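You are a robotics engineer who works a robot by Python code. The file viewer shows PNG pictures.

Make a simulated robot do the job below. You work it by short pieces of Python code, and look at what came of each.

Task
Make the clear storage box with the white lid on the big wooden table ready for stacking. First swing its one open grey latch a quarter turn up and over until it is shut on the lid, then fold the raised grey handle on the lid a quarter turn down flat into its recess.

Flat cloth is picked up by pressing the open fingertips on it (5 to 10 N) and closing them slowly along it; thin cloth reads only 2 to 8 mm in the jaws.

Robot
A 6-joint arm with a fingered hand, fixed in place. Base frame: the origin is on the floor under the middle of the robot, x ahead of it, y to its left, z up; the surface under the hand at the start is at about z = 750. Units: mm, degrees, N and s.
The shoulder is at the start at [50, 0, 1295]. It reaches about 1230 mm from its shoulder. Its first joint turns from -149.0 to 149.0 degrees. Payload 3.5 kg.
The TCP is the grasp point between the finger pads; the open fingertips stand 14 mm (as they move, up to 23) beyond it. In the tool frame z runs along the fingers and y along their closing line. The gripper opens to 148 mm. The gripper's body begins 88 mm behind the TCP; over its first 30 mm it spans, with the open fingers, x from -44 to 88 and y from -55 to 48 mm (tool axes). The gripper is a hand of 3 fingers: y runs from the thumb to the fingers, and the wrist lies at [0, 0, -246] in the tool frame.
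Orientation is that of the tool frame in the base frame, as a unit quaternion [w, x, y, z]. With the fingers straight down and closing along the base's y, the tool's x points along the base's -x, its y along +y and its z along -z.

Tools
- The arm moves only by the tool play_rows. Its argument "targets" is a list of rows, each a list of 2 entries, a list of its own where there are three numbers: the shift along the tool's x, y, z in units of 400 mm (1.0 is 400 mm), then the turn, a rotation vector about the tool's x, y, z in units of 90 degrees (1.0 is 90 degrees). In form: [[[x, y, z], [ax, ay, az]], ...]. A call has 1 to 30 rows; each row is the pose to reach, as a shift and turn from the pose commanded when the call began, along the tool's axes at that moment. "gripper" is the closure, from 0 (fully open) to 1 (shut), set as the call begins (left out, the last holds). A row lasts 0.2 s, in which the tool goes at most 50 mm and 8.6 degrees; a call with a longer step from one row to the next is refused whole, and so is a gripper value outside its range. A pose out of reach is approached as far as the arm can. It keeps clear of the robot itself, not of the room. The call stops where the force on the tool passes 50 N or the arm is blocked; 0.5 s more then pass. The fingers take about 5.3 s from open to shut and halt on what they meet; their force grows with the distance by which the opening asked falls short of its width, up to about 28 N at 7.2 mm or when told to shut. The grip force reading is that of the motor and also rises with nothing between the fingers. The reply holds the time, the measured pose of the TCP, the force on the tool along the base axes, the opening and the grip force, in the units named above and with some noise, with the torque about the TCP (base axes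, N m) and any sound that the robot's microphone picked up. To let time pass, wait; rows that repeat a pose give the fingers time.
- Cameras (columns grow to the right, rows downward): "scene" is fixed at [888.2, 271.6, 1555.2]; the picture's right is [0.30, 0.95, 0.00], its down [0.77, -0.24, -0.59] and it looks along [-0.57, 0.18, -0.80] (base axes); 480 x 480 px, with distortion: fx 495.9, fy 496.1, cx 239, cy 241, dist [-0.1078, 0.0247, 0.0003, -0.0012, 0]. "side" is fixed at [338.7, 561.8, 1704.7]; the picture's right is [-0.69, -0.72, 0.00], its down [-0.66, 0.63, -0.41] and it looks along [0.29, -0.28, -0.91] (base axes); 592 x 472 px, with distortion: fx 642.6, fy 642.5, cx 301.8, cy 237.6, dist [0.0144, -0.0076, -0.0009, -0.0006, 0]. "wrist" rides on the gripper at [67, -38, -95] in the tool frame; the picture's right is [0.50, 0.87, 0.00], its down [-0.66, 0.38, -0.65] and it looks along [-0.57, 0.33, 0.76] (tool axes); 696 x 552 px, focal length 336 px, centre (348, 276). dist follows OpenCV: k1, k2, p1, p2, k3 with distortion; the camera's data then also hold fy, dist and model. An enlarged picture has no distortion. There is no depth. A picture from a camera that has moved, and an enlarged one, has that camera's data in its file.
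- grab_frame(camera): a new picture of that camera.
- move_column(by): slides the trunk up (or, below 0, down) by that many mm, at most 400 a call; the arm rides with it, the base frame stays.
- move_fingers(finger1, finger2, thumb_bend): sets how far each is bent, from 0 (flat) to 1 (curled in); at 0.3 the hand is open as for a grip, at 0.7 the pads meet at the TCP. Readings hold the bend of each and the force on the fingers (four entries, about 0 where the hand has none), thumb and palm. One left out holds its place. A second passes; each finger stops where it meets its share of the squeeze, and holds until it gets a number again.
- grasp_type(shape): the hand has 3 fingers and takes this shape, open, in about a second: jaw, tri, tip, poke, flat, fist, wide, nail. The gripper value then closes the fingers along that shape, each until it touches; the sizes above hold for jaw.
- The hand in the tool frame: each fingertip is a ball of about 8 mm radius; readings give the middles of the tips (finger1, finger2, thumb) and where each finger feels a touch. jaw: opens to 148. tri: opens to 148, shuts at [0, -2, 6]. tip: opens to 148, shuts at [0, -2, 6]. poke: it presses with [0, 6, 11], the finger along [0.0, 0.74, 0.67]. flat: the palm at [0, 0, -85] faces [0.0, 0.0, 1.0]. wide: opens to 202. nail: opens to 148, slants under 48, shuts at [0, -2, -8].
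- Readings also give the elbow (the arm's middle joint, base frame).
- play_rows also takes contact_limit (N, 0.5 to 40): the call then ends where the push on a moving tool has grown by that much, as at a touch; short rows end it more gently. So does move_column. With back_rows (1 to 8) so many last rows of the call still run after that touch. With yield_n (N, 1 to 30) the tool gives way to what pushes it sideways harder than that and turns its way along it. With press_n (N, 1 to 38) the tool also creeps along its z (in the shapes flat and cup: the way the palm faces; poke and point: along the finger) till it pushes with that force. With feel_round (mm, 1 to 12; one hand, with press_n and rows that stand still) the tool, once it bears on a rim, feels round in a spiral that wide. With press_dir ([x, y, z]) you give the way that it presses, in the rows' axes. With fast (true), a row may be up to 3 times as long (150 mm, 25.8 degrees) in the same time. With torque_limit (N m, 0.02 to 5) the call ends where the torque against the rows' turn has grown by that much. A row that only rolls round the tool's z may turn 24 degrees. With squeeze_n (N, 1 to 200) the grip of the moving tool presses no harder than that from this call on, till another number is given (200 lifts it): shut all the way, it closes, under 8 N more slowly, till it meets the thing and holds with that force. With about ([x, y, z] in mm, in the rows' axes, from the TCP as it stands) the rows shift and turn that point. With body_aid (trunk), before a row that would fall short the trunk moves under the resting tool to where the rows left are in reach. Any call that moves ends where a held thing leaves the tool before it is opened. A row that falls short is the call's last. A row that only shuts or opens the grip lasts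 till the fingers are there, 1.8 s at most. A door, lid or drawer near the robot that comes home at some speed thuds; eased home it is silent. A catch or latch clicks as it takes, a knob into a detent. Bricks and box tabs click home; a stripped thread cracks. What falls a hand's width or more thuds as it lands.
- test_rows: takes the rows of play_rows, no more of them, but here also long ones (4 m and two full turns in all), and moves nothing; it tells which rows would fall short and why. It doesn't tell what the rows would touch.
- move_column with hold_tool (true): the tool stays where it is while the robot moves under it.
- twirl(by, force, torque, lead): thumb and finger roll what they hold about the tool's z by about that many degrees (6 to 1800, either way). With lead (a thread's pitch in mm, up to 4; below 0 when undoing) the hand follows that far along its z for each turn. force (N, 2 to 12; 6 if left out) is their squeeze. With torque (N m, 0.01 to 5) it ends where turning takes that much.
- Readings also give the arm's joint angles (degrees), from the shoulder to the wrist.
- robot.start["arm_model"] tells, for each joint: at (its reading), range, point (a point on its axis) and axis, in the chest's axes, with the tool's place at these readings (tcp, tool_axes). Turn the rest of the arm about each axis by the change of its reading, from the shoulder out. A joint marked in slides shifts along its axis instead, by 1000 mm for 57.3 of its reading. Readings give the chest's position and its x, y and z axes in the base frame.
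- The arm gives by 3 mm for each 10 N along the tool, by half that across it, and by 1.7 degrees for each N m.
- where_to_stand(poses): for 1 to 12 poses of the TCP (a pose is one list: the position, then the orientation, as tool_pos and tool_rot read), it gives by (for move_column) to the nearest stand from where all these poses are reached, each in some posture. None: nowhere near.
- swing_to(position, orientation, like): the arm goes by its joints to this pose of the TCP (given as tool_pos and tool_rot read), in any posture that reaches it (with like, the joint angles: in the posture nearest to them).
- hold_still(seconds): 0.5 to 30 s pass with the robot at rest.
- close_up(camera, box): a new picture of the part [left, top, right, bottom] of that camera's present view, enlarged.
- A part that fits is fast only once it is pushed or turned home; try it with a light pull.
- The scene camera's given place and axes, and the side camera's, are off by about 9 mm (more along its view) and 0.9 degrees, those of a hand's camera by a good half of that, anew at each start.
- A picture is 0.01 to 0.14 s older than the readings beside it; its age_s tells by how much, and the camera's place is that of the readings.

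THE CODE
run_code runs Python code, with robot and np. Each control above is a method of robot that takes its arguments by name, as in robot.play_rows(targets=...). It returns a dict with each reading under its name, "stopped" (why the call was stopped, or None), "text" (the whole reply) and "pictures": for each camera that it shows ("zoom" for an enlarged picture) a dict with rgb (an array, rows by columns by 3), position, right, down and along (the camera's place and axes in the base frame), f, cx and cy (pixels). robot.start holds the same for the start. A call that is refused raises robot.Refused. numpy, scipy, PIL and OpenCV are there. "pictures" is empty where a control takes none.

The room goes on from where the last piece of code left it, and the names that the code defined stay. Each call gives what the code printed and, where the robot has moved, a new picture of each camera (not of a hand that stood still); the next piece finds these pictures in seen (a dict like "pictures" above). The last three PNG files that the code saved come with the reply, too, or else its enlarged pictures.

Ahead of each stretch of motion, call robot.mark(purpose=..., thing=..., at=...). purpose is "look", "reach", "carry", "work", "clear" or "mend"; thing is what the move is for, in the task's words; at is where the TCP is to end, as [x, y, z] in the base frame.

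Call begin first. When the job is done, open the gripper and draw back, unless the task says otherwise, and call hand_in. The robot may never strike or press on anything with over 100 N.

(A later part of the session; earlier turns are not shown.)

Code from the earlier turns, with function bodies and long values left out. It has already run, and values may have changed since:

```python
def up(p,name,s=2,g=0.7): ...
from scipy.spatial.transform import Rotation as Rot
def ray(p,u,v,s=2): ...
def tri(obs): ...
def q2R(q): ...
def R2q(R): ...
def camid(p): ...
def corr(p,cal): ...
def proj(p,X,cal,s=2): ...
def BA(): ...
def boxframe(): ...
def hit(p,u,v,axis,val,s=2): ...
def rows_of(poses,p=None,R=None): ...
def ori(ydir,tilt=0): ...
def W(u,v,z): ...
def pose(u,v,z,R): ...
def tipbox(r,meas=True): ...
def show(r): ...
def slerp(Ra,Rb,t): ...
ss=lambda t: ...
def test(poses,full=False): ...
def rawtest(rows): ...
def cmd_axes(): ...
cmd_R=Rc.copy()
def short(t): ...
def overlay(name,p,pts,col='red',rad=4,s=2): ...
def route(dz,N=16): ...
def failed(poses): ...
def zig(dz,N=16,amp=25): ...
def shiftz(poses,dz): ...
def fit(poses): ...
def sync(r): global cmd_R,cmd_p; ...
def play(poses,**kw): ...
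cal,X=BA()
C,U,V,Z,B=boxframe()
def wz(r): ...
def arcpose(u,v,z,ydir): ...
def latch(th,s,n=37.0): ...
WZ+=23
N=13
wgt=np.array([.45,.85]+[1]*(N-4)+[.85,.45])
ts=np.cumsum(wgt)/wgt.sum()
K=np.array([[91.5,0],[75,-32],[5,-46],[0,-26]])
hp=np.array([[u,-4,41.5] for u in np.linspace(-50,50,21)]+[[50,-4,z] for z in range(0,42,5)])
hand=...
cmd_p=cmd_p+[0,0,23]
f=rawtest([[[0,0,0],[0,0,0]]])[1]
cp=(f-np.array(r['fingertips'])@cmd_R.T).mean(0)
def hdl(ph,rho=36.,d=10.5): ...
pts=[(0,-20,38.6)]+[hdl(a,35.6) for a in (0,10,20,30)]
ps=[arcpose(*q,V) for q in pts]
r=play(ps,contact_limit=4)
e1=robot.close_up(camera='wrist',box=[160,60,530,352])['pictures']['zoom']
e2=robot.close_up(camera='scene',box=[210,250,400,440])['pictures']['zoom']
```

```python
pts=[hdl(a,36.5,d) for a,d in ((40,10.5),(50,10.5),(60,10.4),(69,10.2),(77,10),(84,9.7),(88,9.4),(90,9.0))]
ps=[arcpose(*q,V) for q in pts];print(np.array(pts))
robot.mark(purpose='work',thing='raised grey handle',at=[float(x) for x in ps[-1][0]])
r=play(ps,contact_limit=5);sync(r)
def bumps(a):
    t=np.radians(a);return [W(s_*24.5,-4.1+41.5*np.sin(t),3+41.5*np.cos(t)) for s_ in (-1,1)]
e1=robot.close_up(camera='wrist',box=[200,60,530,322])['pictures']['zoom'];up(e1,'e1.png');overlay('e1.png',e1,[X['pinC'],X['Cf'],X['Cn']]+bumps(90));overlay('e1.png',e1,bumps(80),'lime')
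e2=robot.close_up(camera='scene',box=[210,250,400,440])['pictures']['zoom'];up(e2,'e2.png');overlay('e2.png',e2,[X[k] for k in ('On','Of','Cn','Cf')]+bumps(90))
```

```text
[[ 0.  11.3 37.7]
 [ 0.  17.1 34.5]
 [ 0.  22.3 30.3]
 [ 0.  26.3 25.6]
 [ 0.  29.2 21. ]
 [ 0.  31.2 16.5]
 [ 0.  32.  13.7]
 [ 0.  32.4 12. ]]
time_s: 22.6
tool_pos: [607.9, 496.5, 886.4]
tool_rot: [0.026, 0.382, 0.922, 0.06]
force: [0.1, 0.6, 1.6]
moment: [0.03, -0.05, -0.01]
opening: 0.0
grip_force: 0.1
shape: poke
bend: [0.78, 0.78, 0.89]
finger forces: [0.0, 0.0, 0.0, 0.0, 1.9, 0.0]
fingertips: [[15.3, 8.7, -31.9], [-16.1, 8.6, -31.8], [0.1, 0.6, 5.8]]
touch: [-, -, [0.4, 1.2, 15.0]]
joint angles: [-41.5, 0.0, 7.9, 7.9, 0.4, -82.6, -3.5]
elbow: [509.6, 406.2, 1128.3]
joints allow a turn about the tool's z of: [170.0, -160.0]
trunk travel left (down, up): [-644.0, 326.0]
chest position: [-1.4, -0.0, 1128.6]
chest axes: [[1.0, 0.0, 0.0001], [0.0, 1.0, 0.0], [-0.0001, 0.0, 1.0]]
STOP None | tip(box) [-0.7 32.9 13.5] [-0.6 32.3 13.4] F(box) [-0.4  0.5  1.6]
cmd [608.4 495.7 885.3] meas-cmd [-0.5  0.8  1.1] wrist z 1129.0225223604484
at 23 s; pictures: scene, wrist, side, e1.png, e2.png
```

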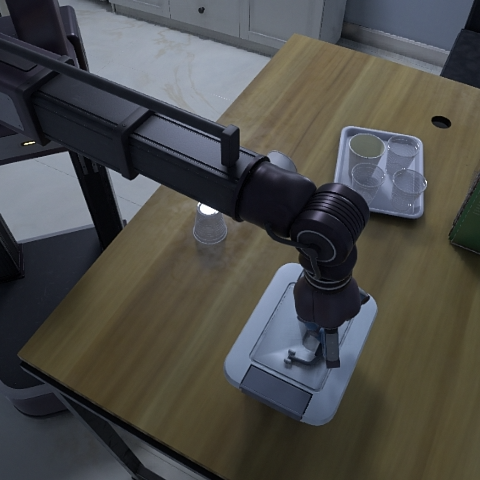

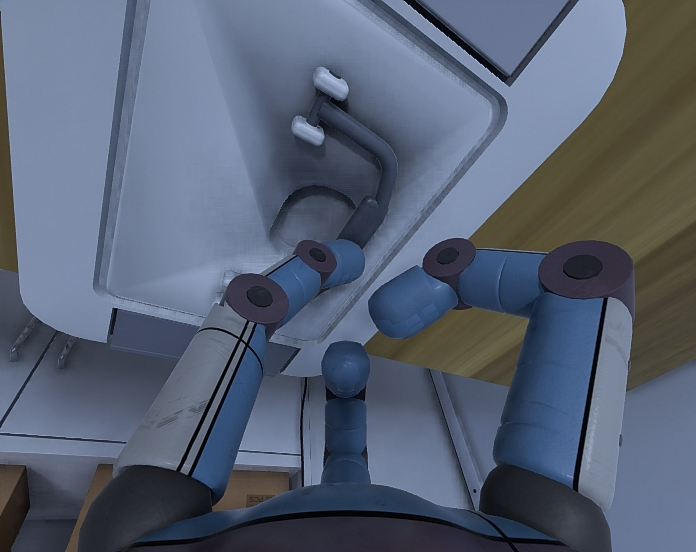

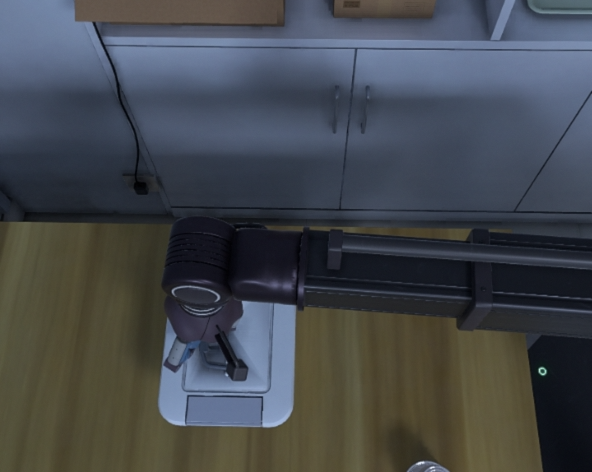

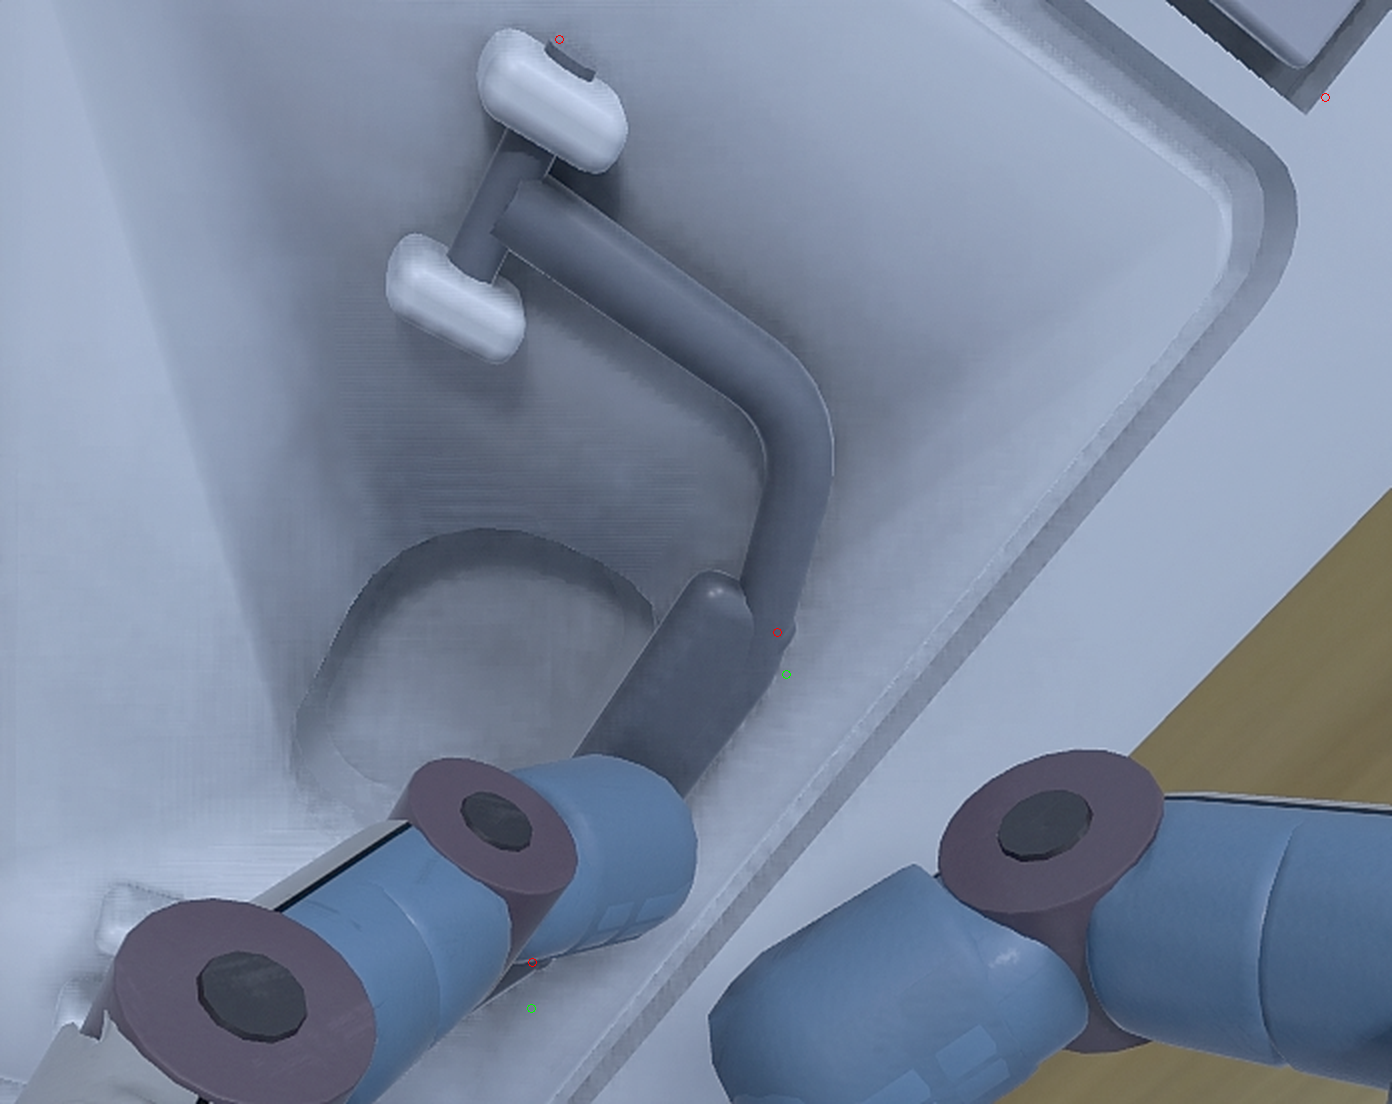

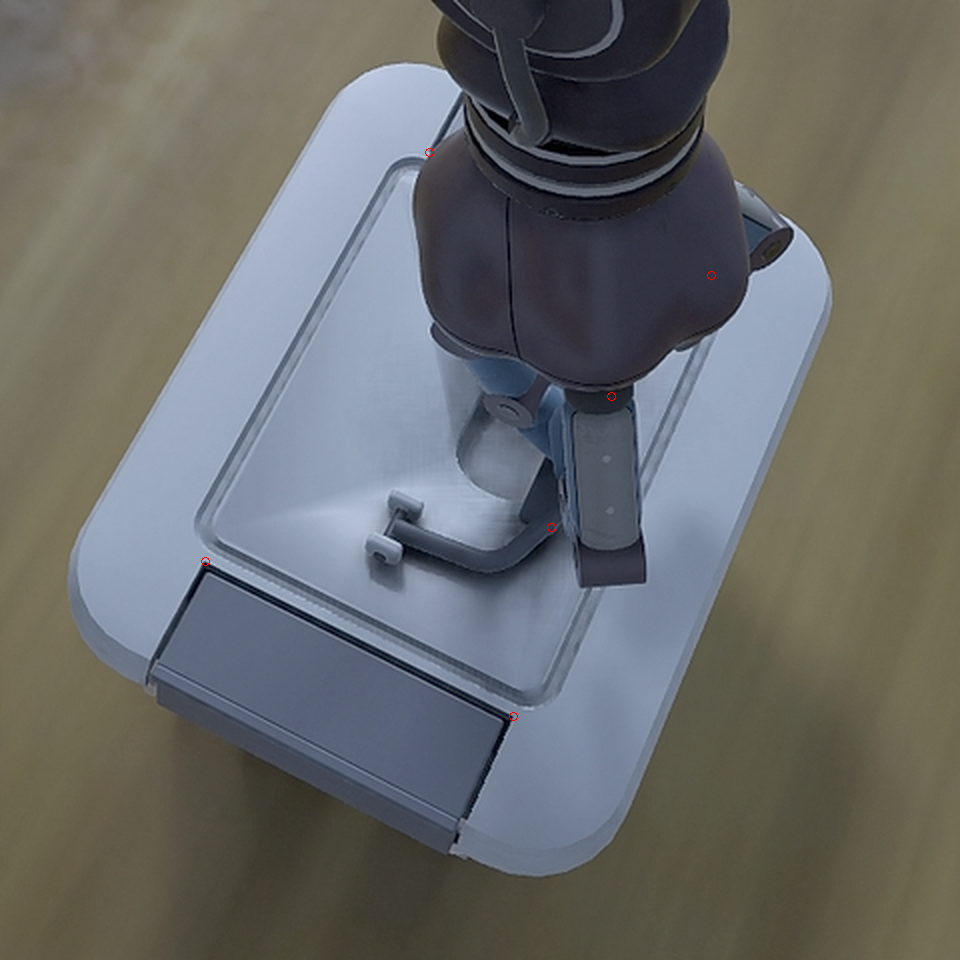

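```python
robot.mark(purpose='clear',thing='clear storage box',at=[float(x) for x in cmd_p+[0,0,170]])
r=robot.move_column(by=170);show(r)
r=robot.grasp_type(shape='jaw');show(r)
lat=[W(119.4,s_*47.4,-1.3) for s_ in(-1,1)]+[W(83.8,s_*47.2,-1) for s_ in(-1,1)]
ref=[X[k] for k in ('On','Of','Cn','Cf')]+lat+bumps(90)
e2=robot.close_up(camera='scene',box=[210,250,400,440])['pictures']['zoom'];up(e2,'e2.png');overlay('e2.png',e2,ref);overlay('e2.png',e2,bumps(80),'lime')
e3=robot.close_up(camera='side',box=[125,230,335,440])['pictures']['zoom'];up(e3,'e3.png');overlay('e3.png',e3,ref)
e1=robot.close_up(camera='wrist',box=[170,0,500,262])['pictures']['zoom'];up(e1,'e1.png');overlay('e1.png',e1,ref)
```

```text
time_s: 25.0
tool_pos: [610.2, 494.7, 1056.0]
tool_rot: [0.026, 0.382, 0.922, 0.059]
force: [0.4, -0.2, 0.7]
moment: [-0.01, 0.0, 0.0]
opening: 0.0
grip_force: 0.1
shape: poke
bend: [0.78, 0.78, 0.9]
finger forces: [0.0, 0.0, 0.1, 0.0, 0.0, 0.0]
fingertips: [[15.3, 8.7, -31.9], [-16.1, 8.6, -31.8], [-0.3, -2.1, 5.7]]
joint angles: [-41.4, 0.0, 7.9, 7.9, 0.4, -82.7, -3.6]
elbow: [511.8, 409.6, 1303.9]
trunk travel left (down, up): [-814.0, 156.0]
chest position: [0.4, -0.5, 1300.0]
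chest axes: [[1.0, 0.0, 0.0], [0.0, 1.0, 0.0], [0.0, 0.0, 1.0]]
STOP None | tip(box) [  2.6  30.6 182.8] [  2.3  32.7 183. ] F(box) [0.4 0.1 0.7]
time_s: 25.9
tool_pos: [610.2, 494.8, 1055.5]
tool_rot: [0.026, 0.382, 0.922, 0.059]
force: [-0.2, -0.2, 0.3]
moment: [0.03, -0.02, -0.01]
opening: 146.5
grip_force: 0.1
shape: jaw
bend: [0.31, 0.31, 0.31]
finger forces: [0.0, 0.0, 0.0, 0.0, 0.0, 0.0]
fingertips: [[69.6, 39.7, 6.4], [-69.9, 40.1, 6.2], [0.6, -81.1, 6.3]]
joint angles: [-41.4, 0.0, 7.9, 7.9, 0.4, -82.7, -3.6]
elbow: [509.4, 408.8, 1301.4]
trunk travel left (down, up): [-814.0, 156.0]
chest position: [0.4, -0.4, 1299.6]
chest axes: [[1.0, 0.0, 0.0], [0.0, 1.0, -0.0001], [0.0, 0.0001, 1.0]]
STOP None | tip(box) [  1.7 -47.6 171.6] [  2.2  32.7 182.5] F(box) [ 0.  -0.3  0.3]
at 26 s; pictures: scene, wrist, side, e2.png, e3.png, e1.png
```

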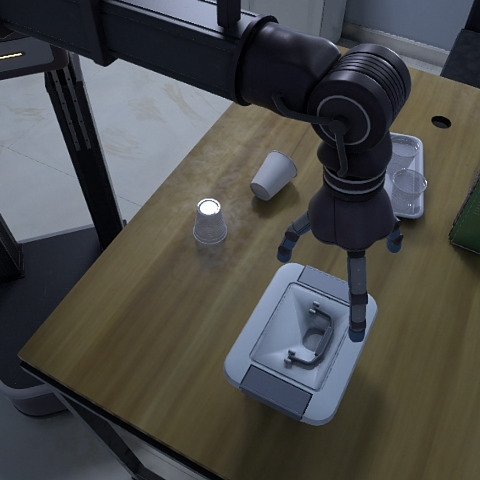

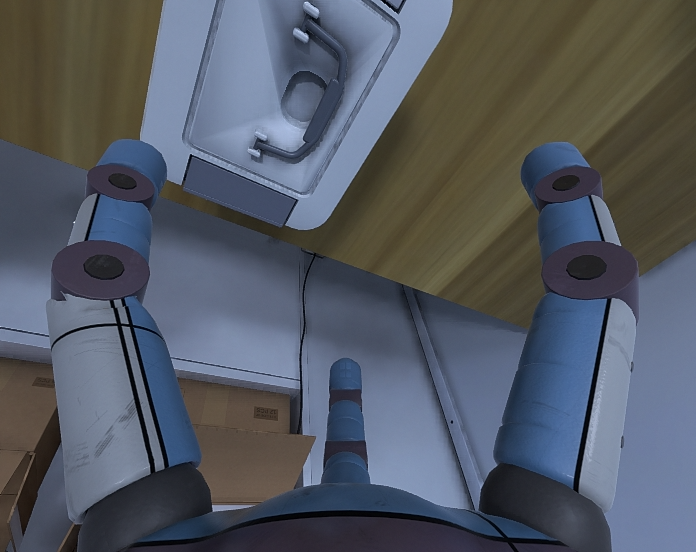

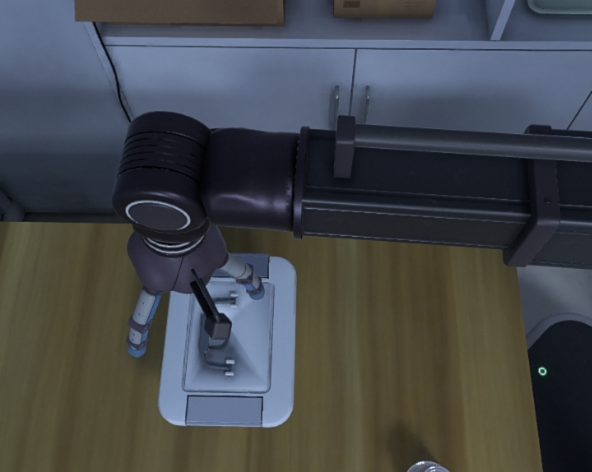

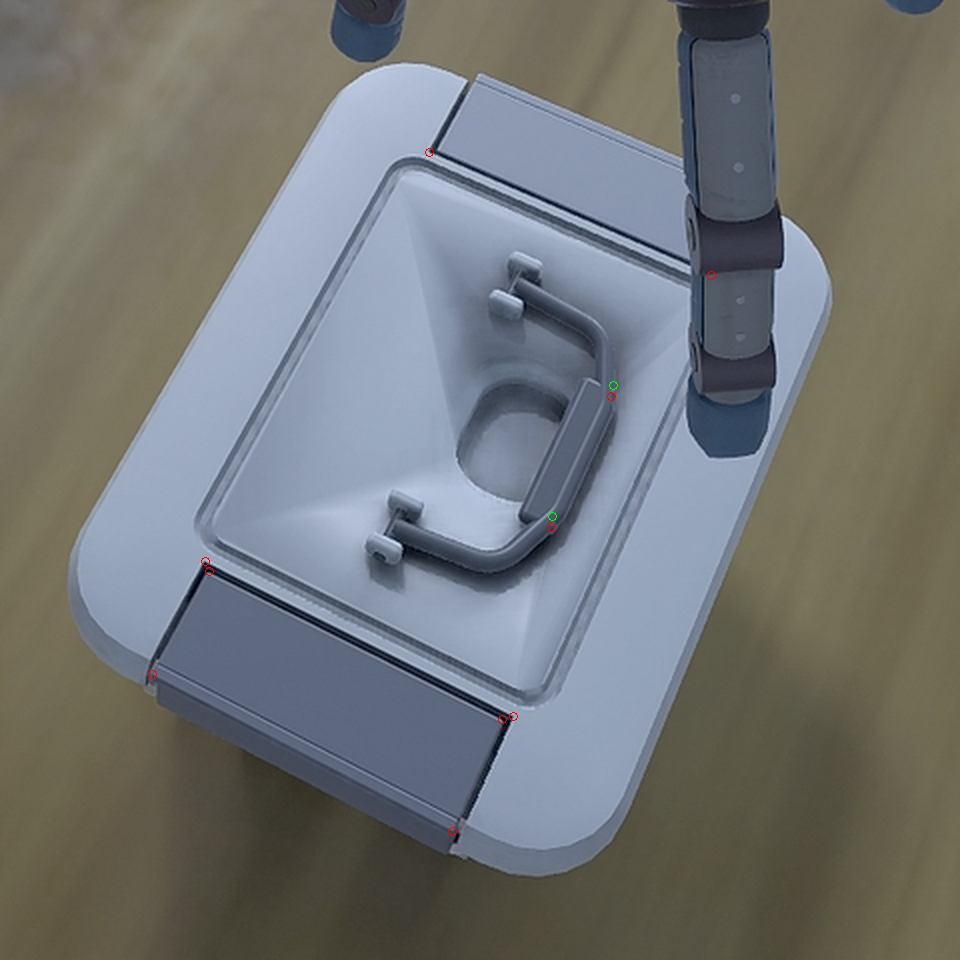

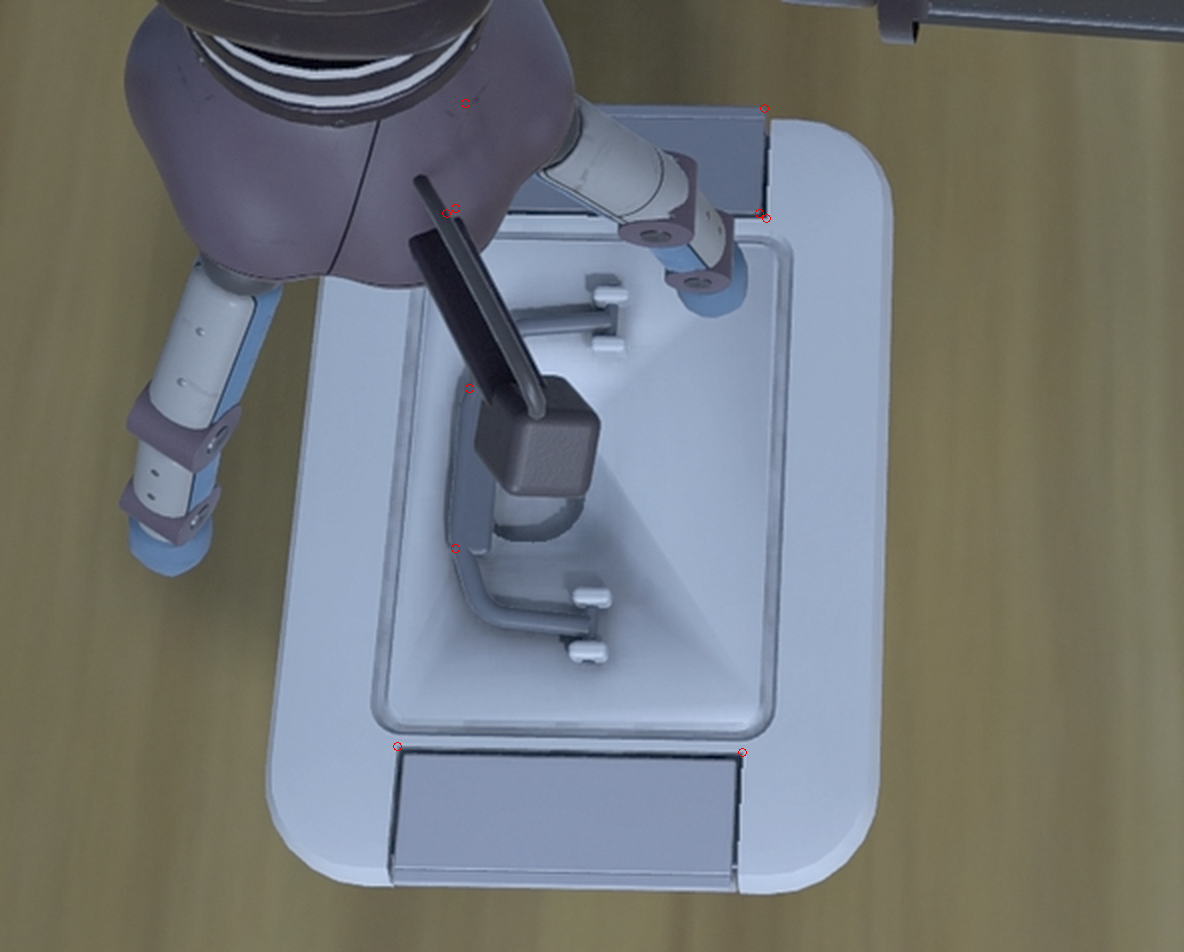

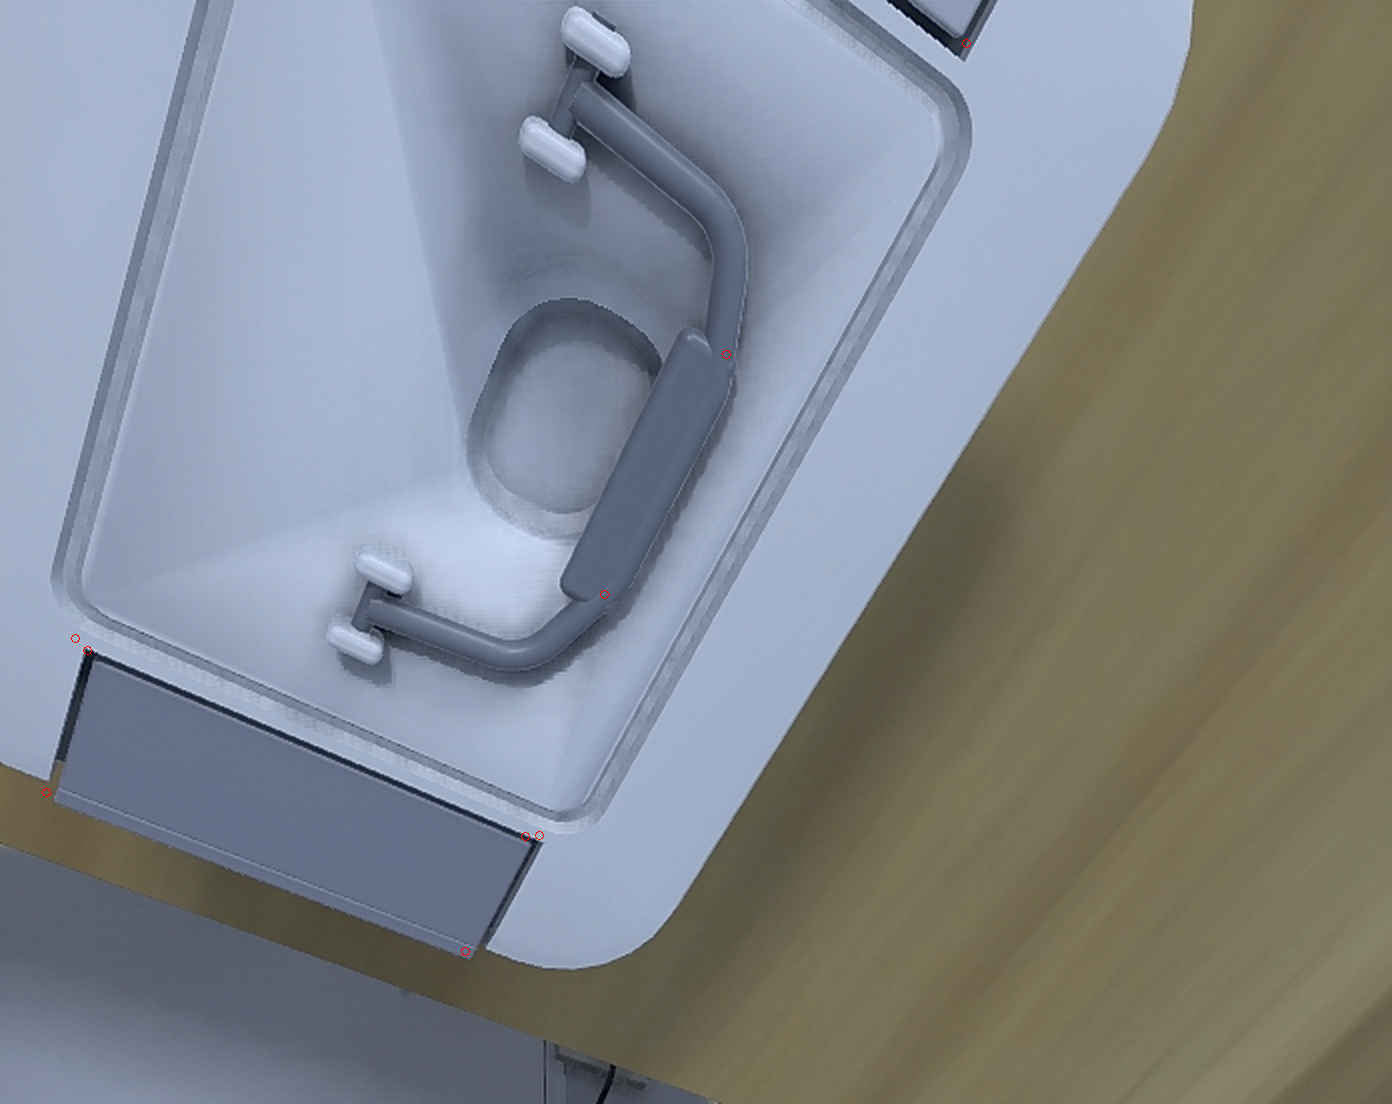

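Request:
hand_in()

```text
Handed in.
```

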